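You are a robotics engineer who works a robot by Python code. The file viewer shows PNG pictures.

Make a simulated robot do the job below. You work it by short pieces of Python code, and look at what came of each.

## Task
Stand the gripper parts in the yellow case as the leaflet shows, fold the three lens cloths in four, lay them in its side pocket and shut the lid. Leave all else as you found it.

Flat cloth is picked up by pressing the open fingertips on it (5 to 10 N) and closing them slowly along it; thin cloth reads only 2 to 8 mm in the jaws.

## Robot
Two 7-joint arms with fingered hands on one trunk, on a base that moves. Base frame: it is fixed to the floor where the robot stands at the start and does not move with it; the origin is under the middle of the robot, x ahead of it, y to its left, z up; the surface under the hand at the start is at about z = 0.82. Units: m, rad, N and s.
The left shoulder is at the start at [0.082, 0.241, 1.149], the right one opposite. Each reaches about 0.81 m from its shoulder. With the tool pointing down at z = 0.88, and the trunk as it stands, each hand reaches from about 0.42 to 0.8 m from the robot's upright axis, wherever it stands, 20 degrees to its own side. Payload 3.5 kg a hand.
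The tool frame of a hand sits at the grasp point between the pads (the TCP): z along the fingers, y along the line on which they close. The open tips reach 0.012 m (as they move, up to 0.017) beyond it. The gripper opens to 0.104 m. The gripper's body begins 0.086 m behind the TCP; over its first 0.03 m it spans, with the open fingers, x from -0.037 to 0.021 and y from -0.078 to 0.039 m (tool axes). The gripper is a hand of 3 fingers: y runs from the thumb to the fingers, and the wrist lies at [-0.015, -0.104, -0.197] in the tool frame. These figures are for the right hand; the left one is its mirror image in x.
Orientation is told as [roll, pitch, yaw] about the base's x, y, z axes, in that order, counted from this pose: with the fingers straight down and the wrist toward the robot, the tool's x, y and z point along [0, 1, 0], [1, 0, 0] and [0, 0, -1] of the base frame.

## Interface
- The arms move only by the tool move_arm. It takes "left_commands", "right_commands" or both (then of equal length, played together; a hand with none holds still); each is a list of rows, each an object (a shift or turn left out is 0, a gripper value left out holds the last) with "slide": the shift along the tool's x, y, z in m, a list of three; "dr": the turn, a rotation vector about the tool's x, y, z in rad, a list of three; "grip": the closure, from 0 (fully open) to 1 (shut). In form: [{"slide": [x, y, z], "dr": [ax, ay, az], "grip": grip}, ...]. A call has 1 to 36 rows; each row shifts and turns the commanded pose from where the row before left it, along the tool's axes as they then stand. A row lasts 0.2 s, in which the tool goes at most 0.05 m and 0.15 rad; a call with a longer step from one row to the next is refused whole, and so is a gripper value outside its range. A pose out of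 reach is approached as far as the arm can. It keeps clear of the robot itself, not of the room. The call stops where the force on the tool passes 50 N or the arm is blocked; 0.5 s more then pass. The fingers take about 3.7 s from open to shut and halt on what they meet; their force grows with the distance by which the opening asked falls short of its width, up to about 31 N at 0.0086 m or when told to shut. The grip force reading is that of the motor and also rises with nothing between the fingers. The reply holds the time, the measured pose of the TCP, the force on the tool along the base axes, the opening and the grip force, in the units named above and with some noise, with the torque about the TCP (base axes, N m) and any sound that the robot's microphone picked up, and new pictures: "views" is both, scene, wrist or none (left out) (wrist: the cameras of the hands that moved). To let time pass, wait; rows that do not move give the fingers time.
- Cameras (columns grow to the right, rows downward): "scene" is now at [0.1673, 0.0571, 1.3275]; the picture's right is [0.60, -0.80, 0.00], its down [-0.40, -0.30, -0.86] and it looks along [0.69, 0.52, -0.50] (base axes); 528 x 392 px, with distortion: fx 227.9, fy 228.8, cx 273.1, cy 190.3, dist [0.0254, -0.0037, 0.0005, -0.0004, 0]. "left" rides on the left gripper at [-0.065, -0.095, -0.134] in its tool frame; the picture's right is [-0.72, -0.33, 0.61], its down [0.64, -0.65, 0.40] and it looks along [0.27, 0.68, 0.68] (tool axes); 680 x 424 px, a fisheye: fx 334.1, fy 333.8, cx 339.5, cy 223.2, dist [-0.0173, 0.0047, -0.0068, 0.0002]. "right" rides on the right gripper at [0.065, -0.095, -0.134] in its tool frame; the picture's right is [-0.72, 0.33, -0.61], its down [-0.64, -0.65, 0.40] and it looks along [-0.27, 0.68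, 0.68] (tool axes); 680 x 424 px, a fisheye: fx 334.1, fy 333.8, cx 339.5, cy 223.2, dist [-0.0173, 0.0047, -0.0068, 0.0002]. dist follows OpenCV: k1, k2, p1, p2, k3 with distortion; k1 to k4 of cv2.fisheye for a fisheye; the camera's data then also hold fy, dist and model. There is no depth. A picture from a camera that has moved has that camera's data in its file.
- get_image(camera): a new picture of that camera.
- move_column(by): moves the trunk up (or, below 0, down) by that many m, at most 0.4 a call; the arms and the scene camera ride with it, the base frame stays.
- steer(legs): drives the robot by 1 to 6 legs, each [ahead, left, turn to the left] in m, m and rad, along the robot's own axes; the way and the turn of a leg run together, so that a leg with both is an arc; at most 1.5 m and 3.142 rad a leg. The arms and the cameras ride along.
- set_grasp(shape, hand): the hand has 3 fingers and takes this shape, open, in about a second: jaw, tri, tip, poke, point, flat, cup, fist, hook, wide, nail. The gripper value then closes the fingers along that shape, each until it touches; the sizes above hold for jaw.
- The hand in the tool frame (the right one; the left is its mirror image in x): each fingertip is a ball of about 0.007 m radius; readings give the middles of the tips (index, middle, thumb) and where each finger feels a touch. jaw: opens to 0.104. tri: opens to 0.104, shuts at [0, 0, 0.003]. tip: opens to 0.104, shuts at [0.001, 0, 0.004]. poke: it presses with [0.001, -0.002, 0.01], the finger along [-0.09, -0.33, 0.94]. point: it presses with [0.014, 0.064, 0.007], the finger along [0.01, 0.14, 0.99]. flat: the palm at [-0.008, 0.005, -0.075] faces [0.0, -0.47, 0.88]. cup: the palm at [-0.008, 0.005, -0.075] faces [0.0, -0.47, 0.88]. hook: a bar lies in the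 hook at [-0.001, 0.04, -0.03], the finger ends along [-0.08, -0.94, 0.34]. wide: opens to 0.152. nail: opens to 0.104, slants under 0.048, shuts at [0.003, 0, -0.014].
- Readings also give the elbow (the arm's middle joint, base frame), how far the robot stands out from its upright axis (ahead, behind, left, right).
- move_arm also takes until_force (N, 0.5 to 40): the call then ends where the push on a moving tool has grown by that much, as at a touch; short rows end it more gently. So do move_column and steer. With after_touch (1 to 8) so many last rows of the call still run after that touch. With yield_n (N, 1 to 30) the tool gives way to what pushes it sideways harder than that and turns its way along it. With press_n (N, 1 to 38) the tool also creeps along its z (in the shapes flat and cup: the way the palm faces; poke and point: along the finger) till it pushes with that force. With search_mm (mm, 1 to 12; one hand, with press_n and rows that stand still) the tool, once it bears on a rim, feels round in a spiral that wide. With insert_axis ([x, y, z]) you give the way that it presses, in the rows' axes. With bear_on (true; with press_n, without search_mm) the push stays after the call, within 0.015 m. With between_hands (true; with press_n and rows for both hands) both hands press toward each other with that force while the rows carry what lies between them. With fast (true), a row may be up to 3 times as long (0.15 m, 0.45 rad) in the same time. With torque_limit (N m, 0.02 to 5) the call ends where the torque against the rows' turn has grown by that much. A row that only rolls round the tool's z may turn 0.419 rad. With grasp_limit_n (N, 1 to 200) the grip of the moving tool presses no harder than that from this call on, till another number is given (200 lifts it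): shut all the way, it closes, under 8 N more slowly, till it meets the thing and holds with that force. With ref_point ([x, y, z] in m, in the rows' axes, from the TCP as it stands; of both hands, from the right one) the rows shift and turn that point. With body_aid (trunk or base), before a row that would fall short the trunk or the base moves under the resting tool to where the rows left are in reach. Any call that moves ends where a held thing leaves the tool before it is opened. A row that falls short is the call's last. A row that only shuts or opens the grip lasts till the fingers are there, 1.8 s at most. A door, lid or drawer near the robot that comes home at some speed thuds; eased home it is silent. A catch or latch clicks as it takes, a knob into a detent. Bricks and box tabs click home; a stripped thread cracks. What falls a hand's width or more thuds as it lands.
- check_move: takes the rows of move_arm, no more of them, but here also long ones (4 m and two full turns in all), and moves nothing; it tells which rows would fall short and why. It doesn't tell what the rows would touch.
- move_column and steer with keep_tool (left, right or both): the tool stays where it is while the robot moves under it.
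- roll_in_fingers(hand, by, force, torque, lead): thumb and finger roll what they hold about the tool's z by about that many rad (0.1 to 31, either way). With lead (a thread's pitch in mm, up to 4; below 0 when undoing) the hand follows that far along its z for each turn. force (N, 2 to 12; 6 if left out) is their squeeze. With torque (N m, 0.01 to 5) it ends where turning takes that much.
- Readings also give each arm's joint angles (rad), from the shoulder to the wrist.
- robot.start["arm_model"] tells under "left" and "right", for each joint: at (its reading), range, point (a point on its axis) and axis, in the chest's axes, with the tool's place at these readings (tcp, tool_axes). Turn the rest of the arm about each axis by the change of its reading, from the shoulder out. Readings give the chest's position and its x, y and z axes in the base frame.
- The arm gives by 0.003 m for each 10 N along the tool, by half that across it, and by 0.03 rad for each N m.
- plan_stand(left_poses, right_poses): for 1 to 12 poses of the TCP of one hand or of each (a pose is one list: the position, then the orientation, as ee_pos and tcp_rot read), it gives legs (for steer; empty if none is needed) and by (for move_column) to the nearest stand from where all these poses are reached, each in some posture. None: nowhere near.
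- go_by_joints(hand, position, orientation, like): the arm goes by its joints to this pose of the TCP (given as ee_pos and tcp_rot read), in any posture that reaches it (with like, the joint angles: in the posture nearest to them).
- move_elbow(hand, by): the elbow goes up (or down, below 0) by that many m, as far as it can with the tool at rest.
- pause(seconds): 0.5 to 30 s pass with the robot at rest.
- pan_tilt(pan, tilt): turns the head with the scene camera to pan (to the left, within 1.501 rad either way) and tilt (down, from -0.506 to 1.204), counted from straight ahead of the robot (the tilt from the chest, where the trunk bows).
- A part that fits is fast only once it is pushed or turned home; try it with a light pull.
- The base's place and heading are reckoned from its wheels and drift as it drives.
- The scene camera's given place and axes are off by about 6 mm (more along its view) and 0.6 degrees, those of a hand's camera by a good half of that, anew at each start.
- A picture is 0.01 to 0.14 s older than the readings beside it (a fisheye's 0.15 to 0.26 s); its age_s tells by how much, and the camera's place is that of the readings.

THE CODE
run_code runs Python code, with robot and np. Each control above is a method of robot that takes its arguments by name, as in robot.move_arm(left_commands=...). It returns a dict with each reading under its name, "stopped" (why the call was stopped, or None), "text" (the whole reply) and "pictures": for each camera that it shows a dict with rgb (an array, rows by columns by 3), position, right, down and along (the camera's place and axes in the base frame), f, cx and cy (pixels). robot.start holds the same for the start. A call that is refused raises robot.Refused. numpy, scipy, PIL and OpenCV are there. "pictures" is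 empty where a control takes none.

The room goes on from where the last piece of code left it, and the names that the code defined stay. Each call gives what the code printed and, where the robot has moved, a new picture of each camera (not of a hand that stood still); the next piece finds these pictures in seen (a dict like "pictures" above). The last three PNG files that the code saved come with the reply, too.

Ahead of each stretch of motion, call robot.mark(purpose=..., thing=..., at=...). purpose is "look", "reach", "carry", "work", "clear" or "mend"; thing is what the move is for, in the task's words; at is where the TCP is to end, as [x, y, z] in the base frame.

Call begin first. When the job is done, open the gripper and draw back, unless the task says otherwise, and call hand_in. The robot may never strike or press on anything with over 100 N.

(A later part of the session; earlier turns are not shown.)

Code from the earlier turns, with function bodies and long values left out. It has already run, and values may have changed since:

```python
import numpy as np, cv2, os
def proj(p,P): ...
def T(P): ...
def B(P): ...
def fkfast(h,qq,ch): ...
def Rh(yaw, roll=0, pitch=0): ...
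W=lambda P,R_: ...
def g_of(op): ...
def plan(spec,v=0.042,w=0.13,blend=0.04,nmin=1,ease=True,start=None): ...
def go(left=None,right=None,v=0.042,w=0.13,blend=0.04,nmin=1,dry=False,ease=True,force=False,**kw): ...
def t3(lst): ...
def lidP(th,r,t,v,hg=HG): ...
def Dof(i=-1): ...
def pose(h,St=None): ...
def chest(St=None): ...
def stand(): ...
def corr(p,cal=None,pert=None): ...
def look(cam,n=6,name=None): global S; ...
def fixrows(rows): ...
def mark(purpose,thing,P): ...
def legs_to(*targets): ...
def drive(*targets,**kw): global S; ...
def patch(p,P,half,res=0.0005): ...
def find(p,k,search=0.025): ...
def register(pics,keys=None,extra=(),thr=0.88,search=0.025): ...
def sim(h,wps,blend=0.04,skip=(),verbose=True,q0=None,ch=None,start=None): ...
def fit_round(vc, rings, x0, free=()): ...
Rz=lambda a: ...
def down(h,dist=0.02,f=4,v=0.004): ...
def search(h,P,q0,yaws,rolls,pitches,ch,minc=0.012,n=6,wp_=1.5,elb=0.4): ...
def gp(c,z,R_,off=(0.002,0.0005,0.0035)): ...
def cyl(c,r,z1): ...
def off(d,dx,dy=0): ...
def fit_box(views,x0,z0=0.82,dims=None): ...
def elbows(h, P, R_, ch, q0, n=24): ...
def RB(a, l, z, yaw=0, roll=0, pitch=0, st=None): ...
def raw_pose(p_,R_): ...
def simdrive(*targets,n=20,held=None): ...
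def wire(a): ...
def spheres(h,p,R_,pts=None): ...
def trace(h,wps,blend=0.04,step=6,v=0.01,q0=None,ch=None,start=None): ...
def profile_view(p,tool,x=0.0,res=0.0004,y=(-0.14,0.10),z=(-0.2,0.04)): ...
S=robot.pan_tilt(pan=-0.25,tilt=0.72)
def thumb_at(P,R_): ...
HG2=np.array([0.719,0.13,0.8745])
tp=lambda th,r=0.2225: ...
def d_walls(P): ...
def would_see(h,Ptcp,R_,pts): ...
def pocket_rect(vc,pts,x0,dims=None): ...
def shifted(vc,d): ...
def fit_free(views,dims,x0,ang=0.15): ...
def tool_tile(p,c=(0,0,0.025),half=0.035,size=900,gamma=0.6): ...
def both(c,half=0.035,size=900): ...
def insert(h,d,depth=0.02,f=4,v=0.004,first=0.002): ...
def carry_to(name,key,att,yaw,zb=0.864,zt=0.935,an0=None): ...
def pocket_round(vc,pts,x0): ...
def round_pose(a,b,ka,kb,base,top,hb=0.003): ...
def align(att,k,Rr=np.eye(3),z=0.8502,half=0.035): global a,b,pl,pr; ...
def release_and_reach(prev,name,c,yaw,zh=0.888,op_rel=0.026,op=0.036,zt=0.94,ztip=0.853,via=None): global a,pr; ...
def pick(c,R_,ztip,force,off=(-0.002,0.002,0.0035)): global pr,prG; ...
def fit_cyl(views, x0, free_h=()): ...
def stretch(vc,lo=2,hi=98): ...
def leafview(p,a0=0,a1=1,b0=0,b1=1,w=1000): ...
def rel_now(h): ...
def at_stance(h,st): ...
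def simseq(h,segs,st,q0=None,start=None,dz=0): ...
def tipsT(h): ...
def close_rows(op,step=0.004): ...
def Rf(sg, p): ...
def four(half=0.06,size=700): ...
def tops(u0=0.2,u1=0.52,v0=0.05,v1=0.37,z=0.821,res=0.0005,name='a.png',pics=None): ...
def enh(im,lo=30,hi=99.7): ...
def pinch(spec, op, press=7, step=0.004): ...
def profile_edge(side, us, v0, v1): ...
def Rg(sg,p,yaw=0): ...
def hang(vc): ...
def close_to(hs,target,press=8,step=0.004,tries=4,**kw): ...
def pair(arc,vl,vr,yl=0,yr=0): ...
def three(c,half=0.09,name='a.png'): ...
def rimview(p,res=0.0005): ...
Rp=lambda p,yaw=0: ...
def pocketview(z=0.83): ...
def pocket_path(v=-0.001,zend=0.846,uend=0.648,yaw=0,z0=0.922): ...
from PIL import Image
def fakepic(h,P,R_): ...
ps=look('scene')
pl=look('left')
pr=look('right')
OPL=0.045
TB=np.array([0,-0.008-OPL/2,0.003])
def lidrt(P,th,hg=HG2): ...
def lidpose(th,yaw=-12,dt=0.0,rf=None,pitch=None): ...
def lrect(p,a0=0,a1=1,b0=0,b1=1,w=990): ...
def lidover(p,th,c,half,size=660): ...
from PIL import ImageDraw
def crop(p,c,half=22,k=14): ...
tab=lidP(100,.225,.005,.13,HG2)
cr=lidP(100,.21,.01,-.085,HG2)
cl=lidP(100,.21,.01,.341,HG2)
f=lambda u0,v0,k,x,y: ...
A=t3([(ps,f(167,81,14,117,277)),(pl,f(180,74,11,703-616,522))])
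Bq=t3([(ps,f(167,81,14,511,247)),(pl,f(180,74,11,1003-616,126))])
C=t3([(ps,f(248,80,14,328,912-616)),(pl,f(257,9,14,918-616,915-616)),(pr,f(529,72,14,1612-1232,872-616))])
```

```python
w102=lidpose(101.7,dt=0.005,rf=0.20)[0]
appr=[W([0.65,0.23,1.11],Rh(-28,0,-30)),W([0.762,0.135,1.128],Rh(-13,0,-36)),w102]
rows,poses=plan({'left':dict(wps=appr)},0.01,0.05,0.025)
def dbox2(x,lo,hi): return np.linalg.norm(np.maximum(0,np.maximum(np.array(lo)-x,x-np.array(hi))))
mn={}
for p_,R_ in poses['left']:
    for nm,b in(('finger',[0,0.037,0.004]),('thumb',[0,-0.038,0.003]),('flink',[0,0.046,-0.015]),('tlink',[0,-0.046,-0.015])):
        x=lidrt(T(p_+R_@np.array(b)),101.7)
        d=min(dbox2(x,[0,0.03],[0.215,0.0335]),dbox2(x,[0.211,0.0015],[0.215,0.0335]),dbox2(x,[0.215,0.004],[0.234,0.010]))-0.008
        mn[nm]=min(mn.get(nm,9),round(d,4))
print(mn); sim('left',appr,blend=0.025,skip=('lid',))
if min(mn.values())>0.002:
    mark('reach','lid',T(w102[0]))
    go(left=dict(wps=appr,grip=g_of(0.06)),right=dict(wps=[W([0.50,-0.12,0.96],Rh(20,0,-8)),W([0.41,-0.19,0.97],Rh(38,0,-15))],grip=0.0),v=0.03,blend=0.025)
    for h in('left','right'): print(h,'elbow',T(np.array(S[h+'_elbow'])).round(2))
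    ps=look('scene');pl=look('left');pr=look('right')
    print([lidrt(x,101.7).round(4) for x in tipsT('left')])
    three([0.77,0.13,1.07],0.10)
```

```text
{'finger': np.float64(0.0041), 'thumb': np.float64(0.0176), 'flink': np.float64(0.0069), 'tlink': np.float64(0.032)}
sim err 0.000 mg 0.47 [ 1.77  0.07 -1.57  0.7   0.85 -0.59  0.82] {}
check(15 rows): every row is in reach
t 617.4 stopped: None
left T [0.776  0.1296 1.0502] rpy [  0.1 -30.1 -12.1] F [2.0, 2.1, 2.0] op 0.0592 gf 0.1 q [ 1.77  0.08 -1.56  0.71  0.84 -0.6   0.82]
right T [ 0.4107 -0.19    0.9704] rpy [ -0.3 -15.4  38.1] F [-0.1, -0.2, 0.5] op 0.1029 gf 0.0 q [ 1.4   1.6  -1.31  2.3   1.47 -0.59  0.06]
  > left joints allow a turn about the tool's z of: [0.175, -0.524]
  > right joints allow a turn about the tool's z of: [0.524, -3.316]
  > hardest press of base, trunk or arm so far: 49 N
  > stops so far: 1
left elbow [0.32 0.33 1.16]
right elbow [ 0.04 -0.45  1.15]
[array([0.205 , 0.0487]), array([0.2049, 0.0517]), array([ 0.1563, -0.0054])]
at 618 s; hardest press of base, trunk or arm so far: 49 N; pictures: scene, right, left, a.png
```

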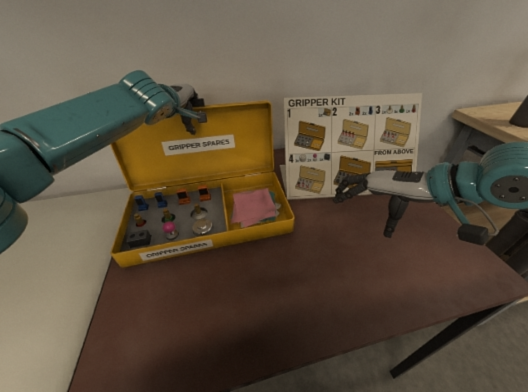

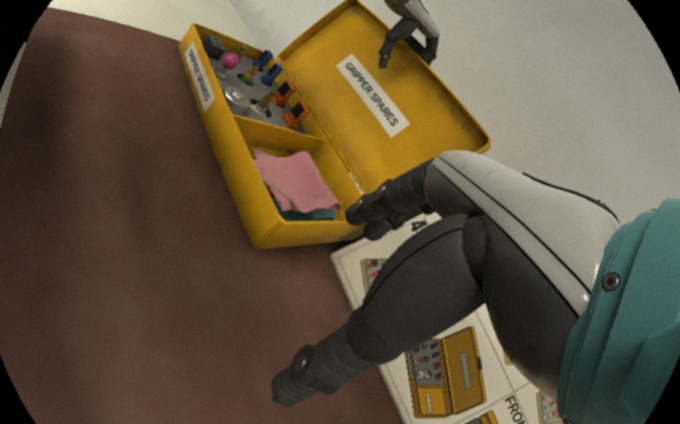

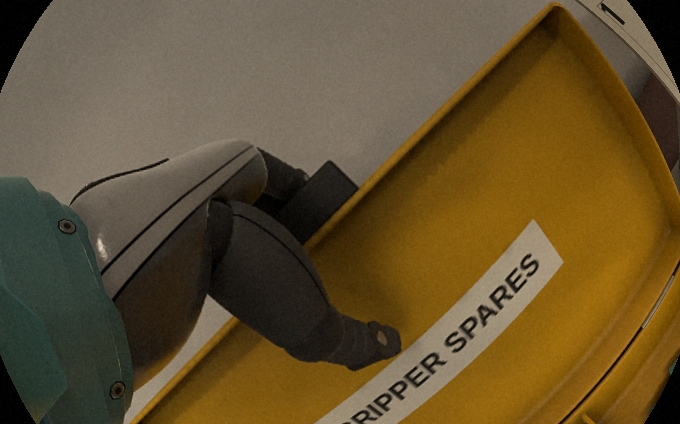

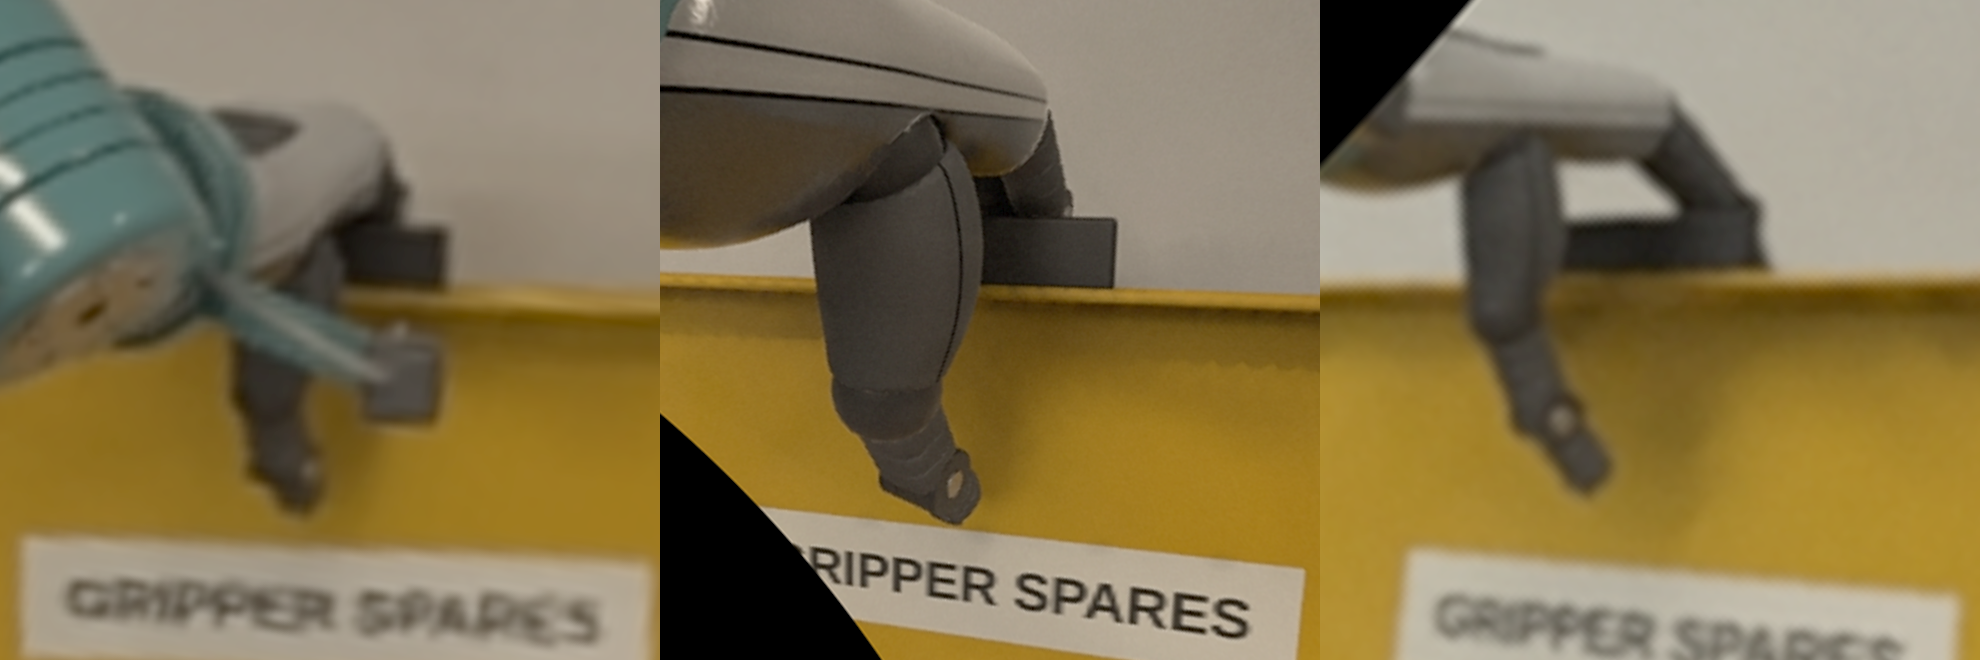

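```python
wps=[lidpose(th)[0] for th in (96,90,80,70,60,50,40,30,22)]
q=sim('left',wps,blend=0.015,skip=('lid',))
mark('work','lid',T(wps[-1][0]))
go(left=dict(wps=wps,grip=g_of(OPL)),v=0.017,w=0.08,blend=0.015)
print('elbow',T(np.array(S['left_elbow'])).round(2))
ps=look('scene');pl=look('left');pr=look('right')
print([lidrt(x,22).round(4) for x in tipsT('left')])
three(T(wps[-1][0]),0.09)
```

```text
sim err 0.000 mg 0.37 [ 1.59  0.54 -1.77  2.14 -0.07 -1.4   1.7 ] {}
check(19 rows): every row is in reach
t 622.2 stopped: None
left T [0.5274 0.1286 0.9694] rpy [ -0.6 -40.5 -11.7] F [2.5, 3.0, 1.0] op 0.0464 gf 0.1 q [ 1.58  0.54 -1.77  2.14 -0.08 -1.4   1.7 ]
  > left_touch: [-, -, [0.0011, -0.0269, -0.0059]]
  > left joints allow a turn about the tool's z of: [6.109, -0.873]
  > hardest press of base, trunk or arm so far: 49 N
  > stops so far: 1
elbow [0.28 0.47 1.1 ]
[array([0.1979, 0.0391]), array([0.1941, 0.0411]), array([ 0.2246, -0.0128])]
at 623 s; hardest press of base, trunk or arm so far: 49 N; pictures: scene, left, a.png
```

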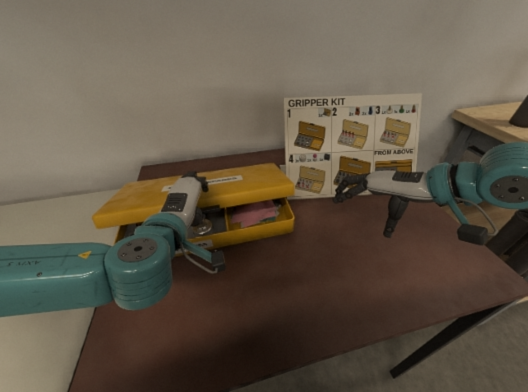

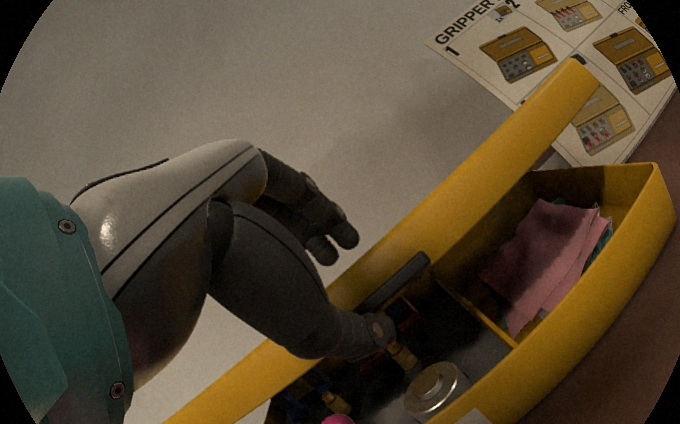

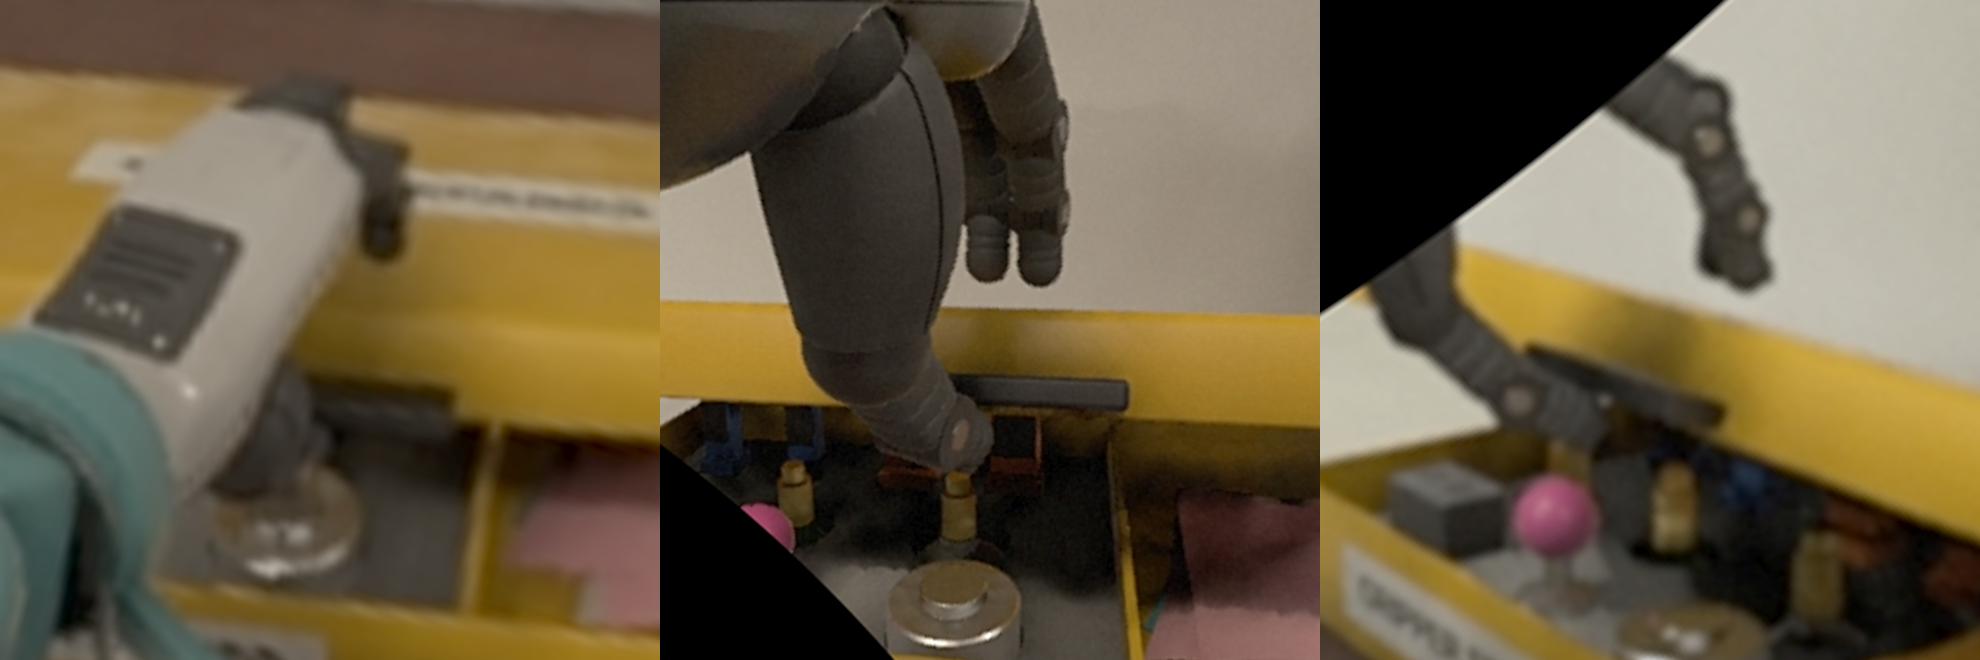

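```python
wps=[lidpose(th)[0] for th in (15,10,5,0)]+[lidpose(0,dt=-0.007)[0]]
q=sim('left',wps,blend=0.006,skip=('lid',))
mark('work','lid',T(wps[-1][0]))
go(left=dict(wps=wps),v=0.005,w=0.03,blend=0.006,ease=False,until_force=9)
print(S['text'][-900:])
print('elbow',T(np.array(S['left_elbow'])).round(2))
ps=look('scene');pl=look('left');pr=look('right')
print([lidrt(x,0).round(4) for x in tipsT('left')])
three([0.51,0.10,0.885],0.12)
```

```text
sim err 0.000 mg 0.37 [ 1.33  0.48 -1.97  1.97 -0.65 -1.49  1.93] {'case': (0.021, 'thumb', [0.51, 0.13, 0.89]), 'table': (0.039, 'thumb', [0.51, 0.13, 0.89]), 'silver': (0.04, 'finger', [0.51, 0.13, 0.89])}
check(18 rows): every row is in reach
t 626.8 stopped: None
left T [0.5103 0.1283 0.8896] rpy [  0.1 -54.3 -12. ] F [1.9, 4.2, 6.5] op 0.0458 gf 0.0 q [ 1.33  0.48 -1.96  1.97 -0.66 -1.49  1.92]
  > left_touch: [[-0.0054, 0.0277, 0.0069], [0.0121, 0.0279, 0.0091], -]
  > left joints allow a turn about the tool's z of: [2.094, -2.269]
  > heard: click
  > hardest press of base, trunk or arm so far: 49 N
  > stops so far: 1
58, -1.487, 1.918]
left_elbow: [0.071, 0.522, 1.029]
right_ee_pos: [0.4206, -0.0209, 0.9703]
right_tcp_rot: [-0.004, -0.267, 1.068]
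right_ft_force: [0.0, -0.4, 0.4]
right_moment: [0.01, -0.01, -0.01]
right_opening: 0.1029
right_grasp_force: 0.1
right_shape: jaw
right_fingertips: [[0.0058, 0.0565, 0.0026], [-0.0105, 0.0586, 0.0043], [-0.0006, -0.0602, 0.0017]]
right_joint angles: [1.396, 1.602, -1.306, 2.3, 1.471, -0.592, 0.063]
right_elbow: [0.209, -0.396, 1.153]
left joints allow a turn about the tool's z of: [2.094, -2.269]
trunk travel left (down, up): [-0.249, 0.505]
robot x, y, heading: [-0.097, 0.0633, 0.405]
stands out: [0.58, 0.24, 0.42, 0.61]
chest position: [-0.0399, 0.0877, 1.1555]
chest axes: [[0.907, 0.3848, -0.1711], [-0.3905, 0.9206, 0.0], [0.1575, 0.0669, 0.9852]]
head pan, tilt: [-0.251, 0.721]
heard: click
hardest press of base, trunk or arm so far: 49 N
stops so far: 1
elbow [0.27 0.45 1.03]
[array([0.1898, 0.0392]), array([0.1861, 0.0379]), array([ 0.2242, -0.0116])]
at 627 s; hardest press of base, trunk or arm so far: 49 N; pictures: scene, left, a.png
```

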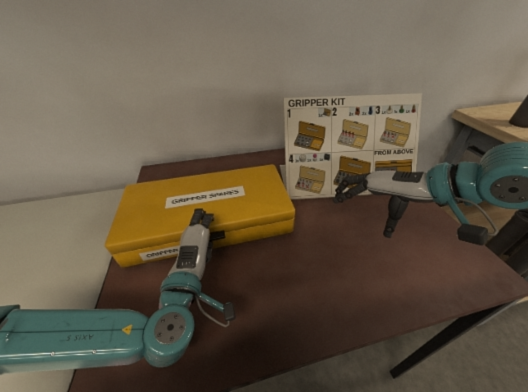

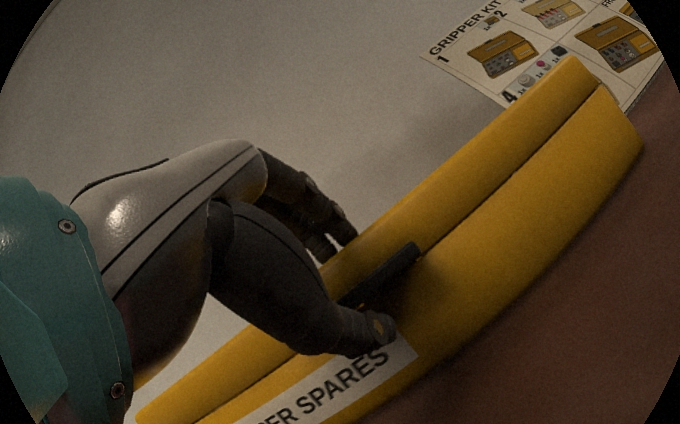

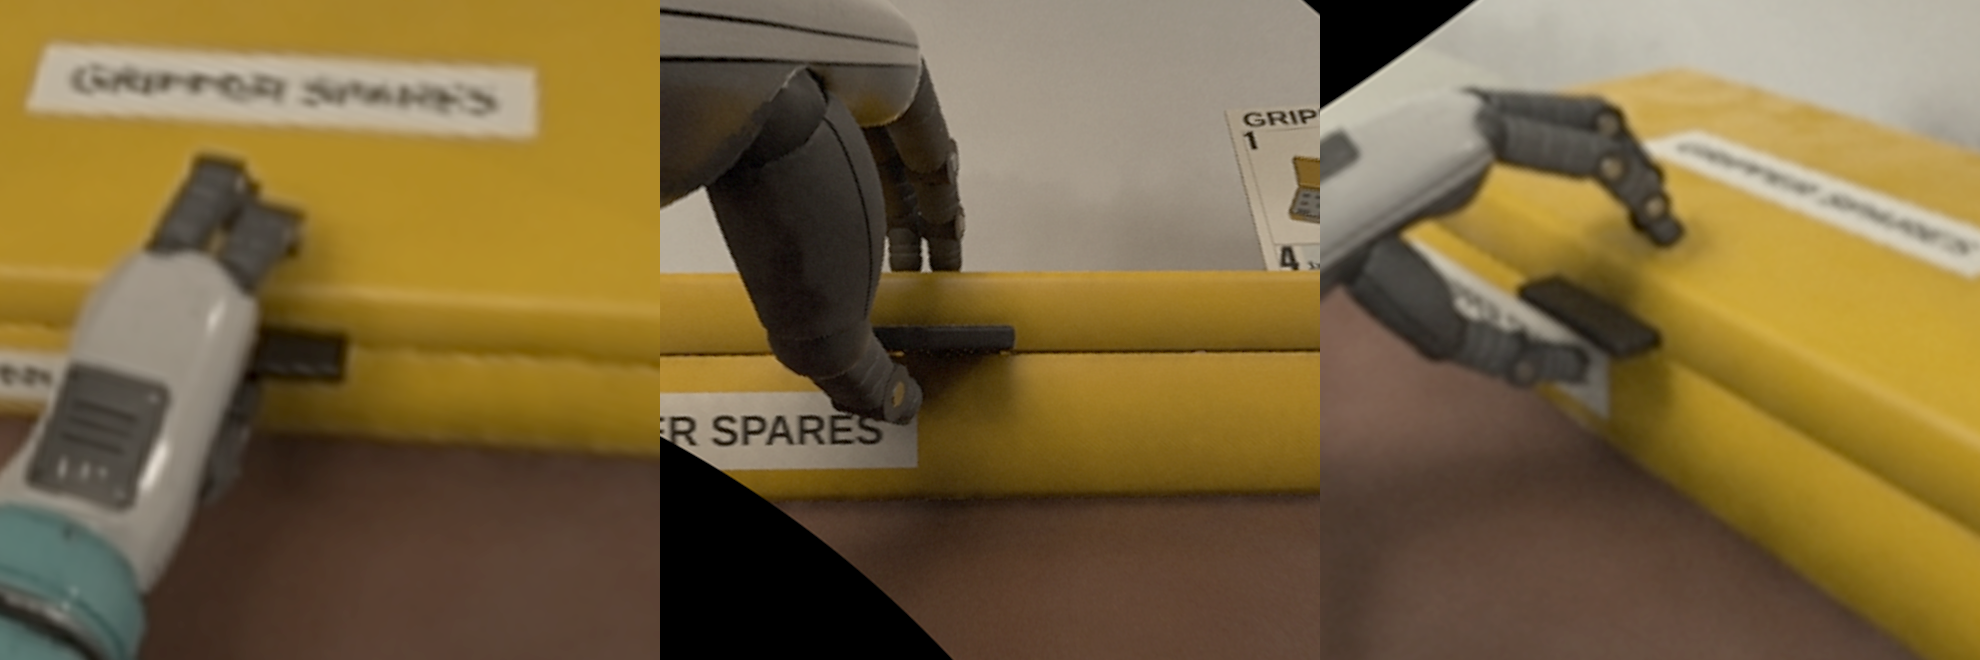

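```python
R0=Rh(-12,0,-54)
wps=[W([0.502,0.129,0.8945],R0),W([0.474,0.135,0.897],R0),W([0.455,0.20,0.95],Rh(-22,0,-36)),W([0.43,0.36,1.0],Rh(-40,0,-12))]
rows,poses=plan({'left':dict(wps=wps)},0.005,0.03,0.012)
print(min(dbox2(lidrt(T(p_+R_@TB),0),[0.21,0.004],[0.234,0.010])-0.007 for p_,R_ in poses['left']))
q=sim('left',wps,blend=0.012); pts=fkfast('left',q,chest())[2]; print('elbow',T(pts[3]).round(2))
mark('clear','lid',[0.43,0.36,1.0])
go(left=dict(wps=wps,grip=0.0,gfrom=0.15),v=0.024,w=0.1,blend=0.012)
print('elbow',T(np.array(S['left_elbow'])).round(2))
S=robot.pause(seconds=1.0); S['_paused']=True; print(S['left_opening'],S['right_opening'],[l for l in S['text'].split('\n') if 'heard' in l or 'touch' in l])
ps=look('scene');pl=look('left');pr=look('right')
three([0.60,0.13,0.87],0.30)
Image.fromarray(np.hstack([np.asarray(Image.fromarray(np.asarray(p['rgb'])).resize((990,735))) for p in (robot.start['pictures']['scene'],ps)])).save('b.png')
```

```text
0.003578094994255365
sim err 0.000 mg 0.06 [ 1.27  1.6  -1.81  2.27 -1.66 -0.81  2.78] {'case': (0.0, 'thumb', [0.51, 0.13, 0.89]), 'table': (-0.052, 'wrist', [0.51, 0.13, 0.89]), 'silver': (0.025, 'thumb', [0.51, 0.13, 0.89])}
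elbow [0.06 0.63 1.14]
check(25 rows): every row is in reach
t 632.9 stopped: None
left T [0.43   0.3598 0.9971] rpy [  2.2 -11.1 -40.4] F [1.0, 1.1, 0.4] op 0.0958 gf 0.0 q [ 2.29  1.46 -2.08  2.24  1.53 -0.73  0.1 ]
  > left joints allow a turn about the tool's z of: [3.316, -2.443]
  > hardest press of base, trunk or arm so far: 49 N
  > stops so far: 1
elbow [0.07 0.63 1.17]
0.0958 0.1029 []
at 637 s; hardest press of base, trunk or arm so far: 49 N; pictures: scene, left, a.png, b.png
```

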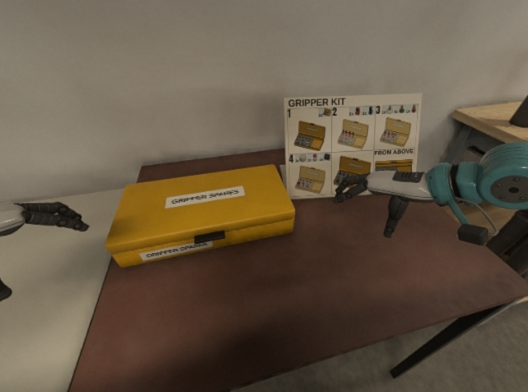

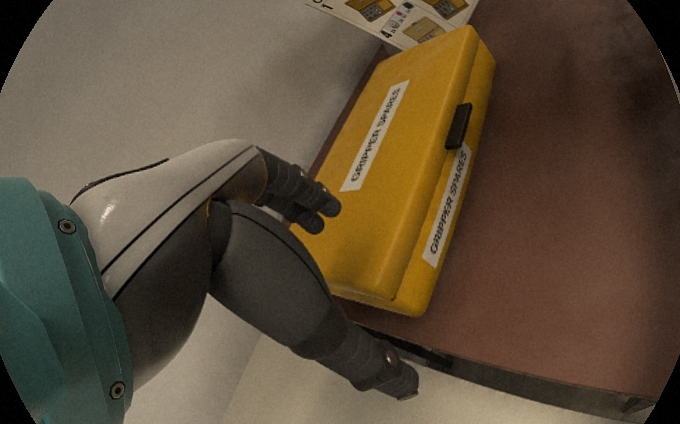

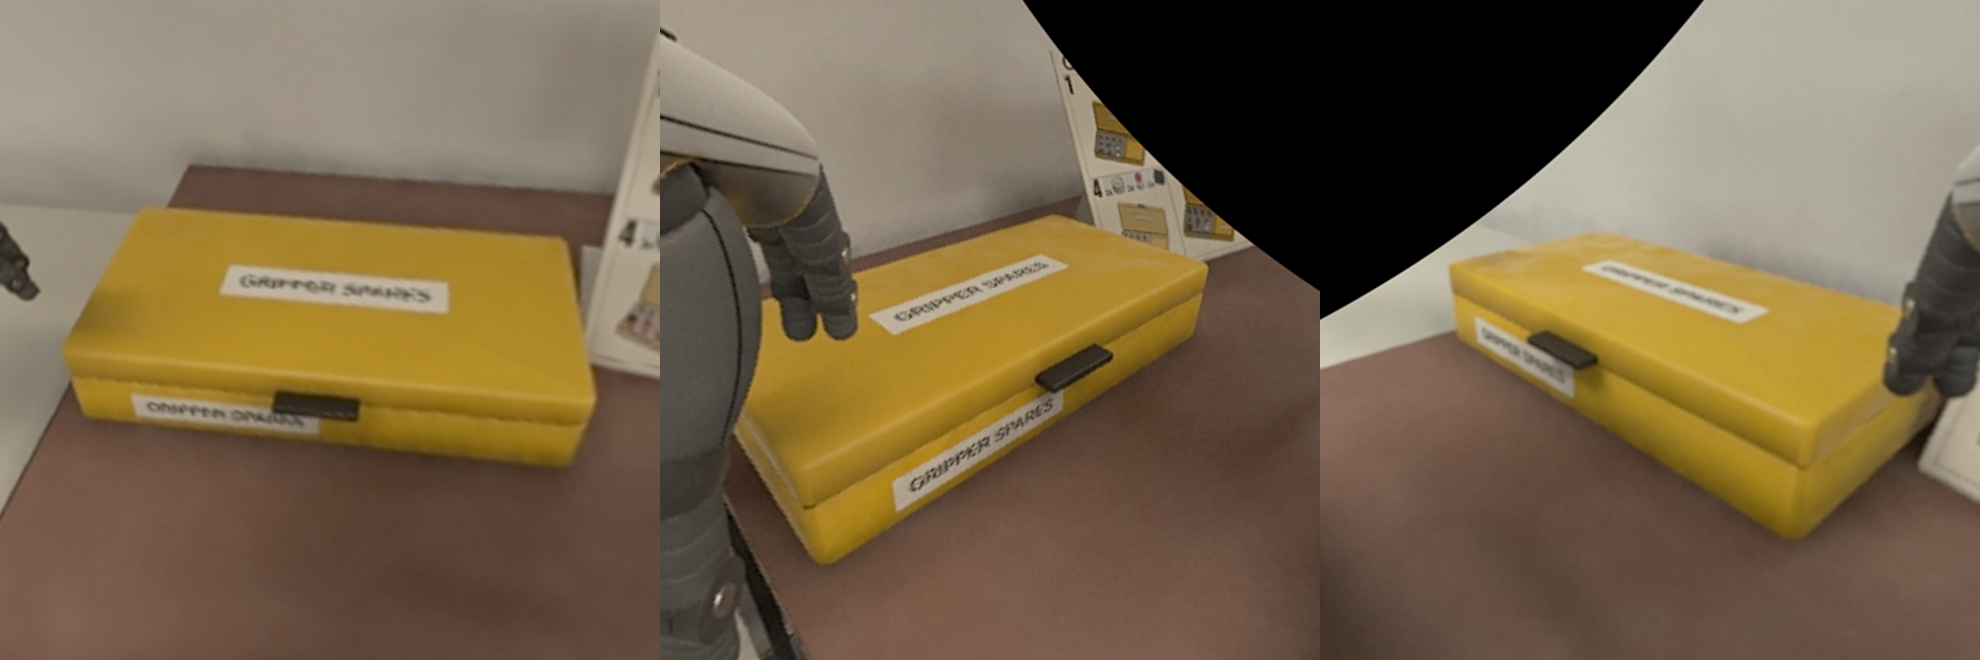

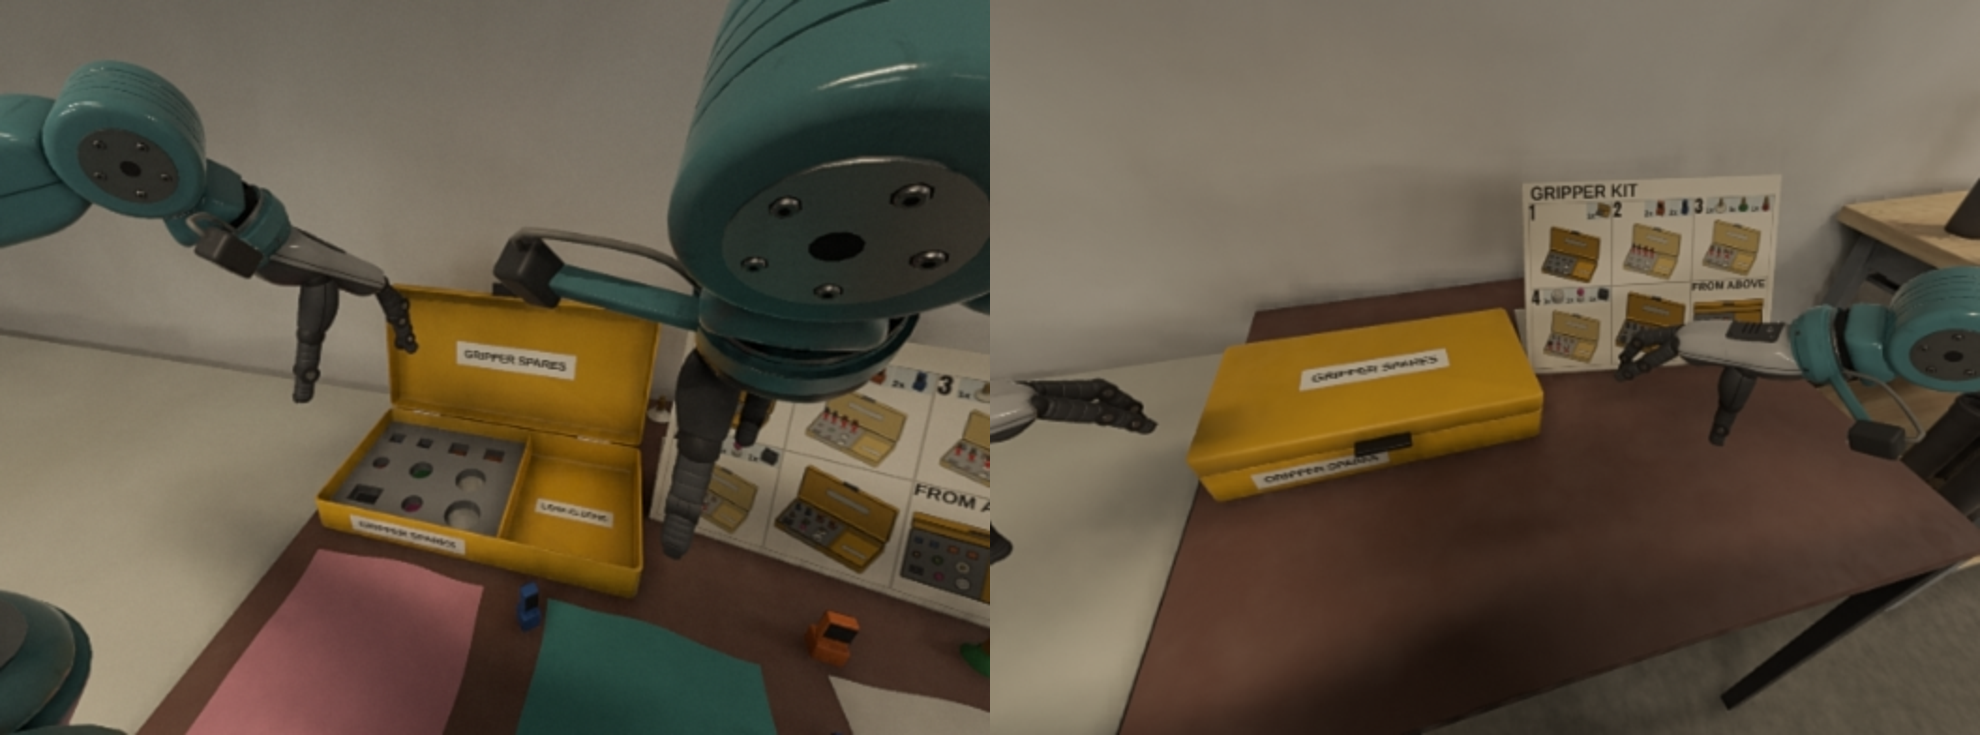

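Request:
hand_in()

```text
Handed in.
```

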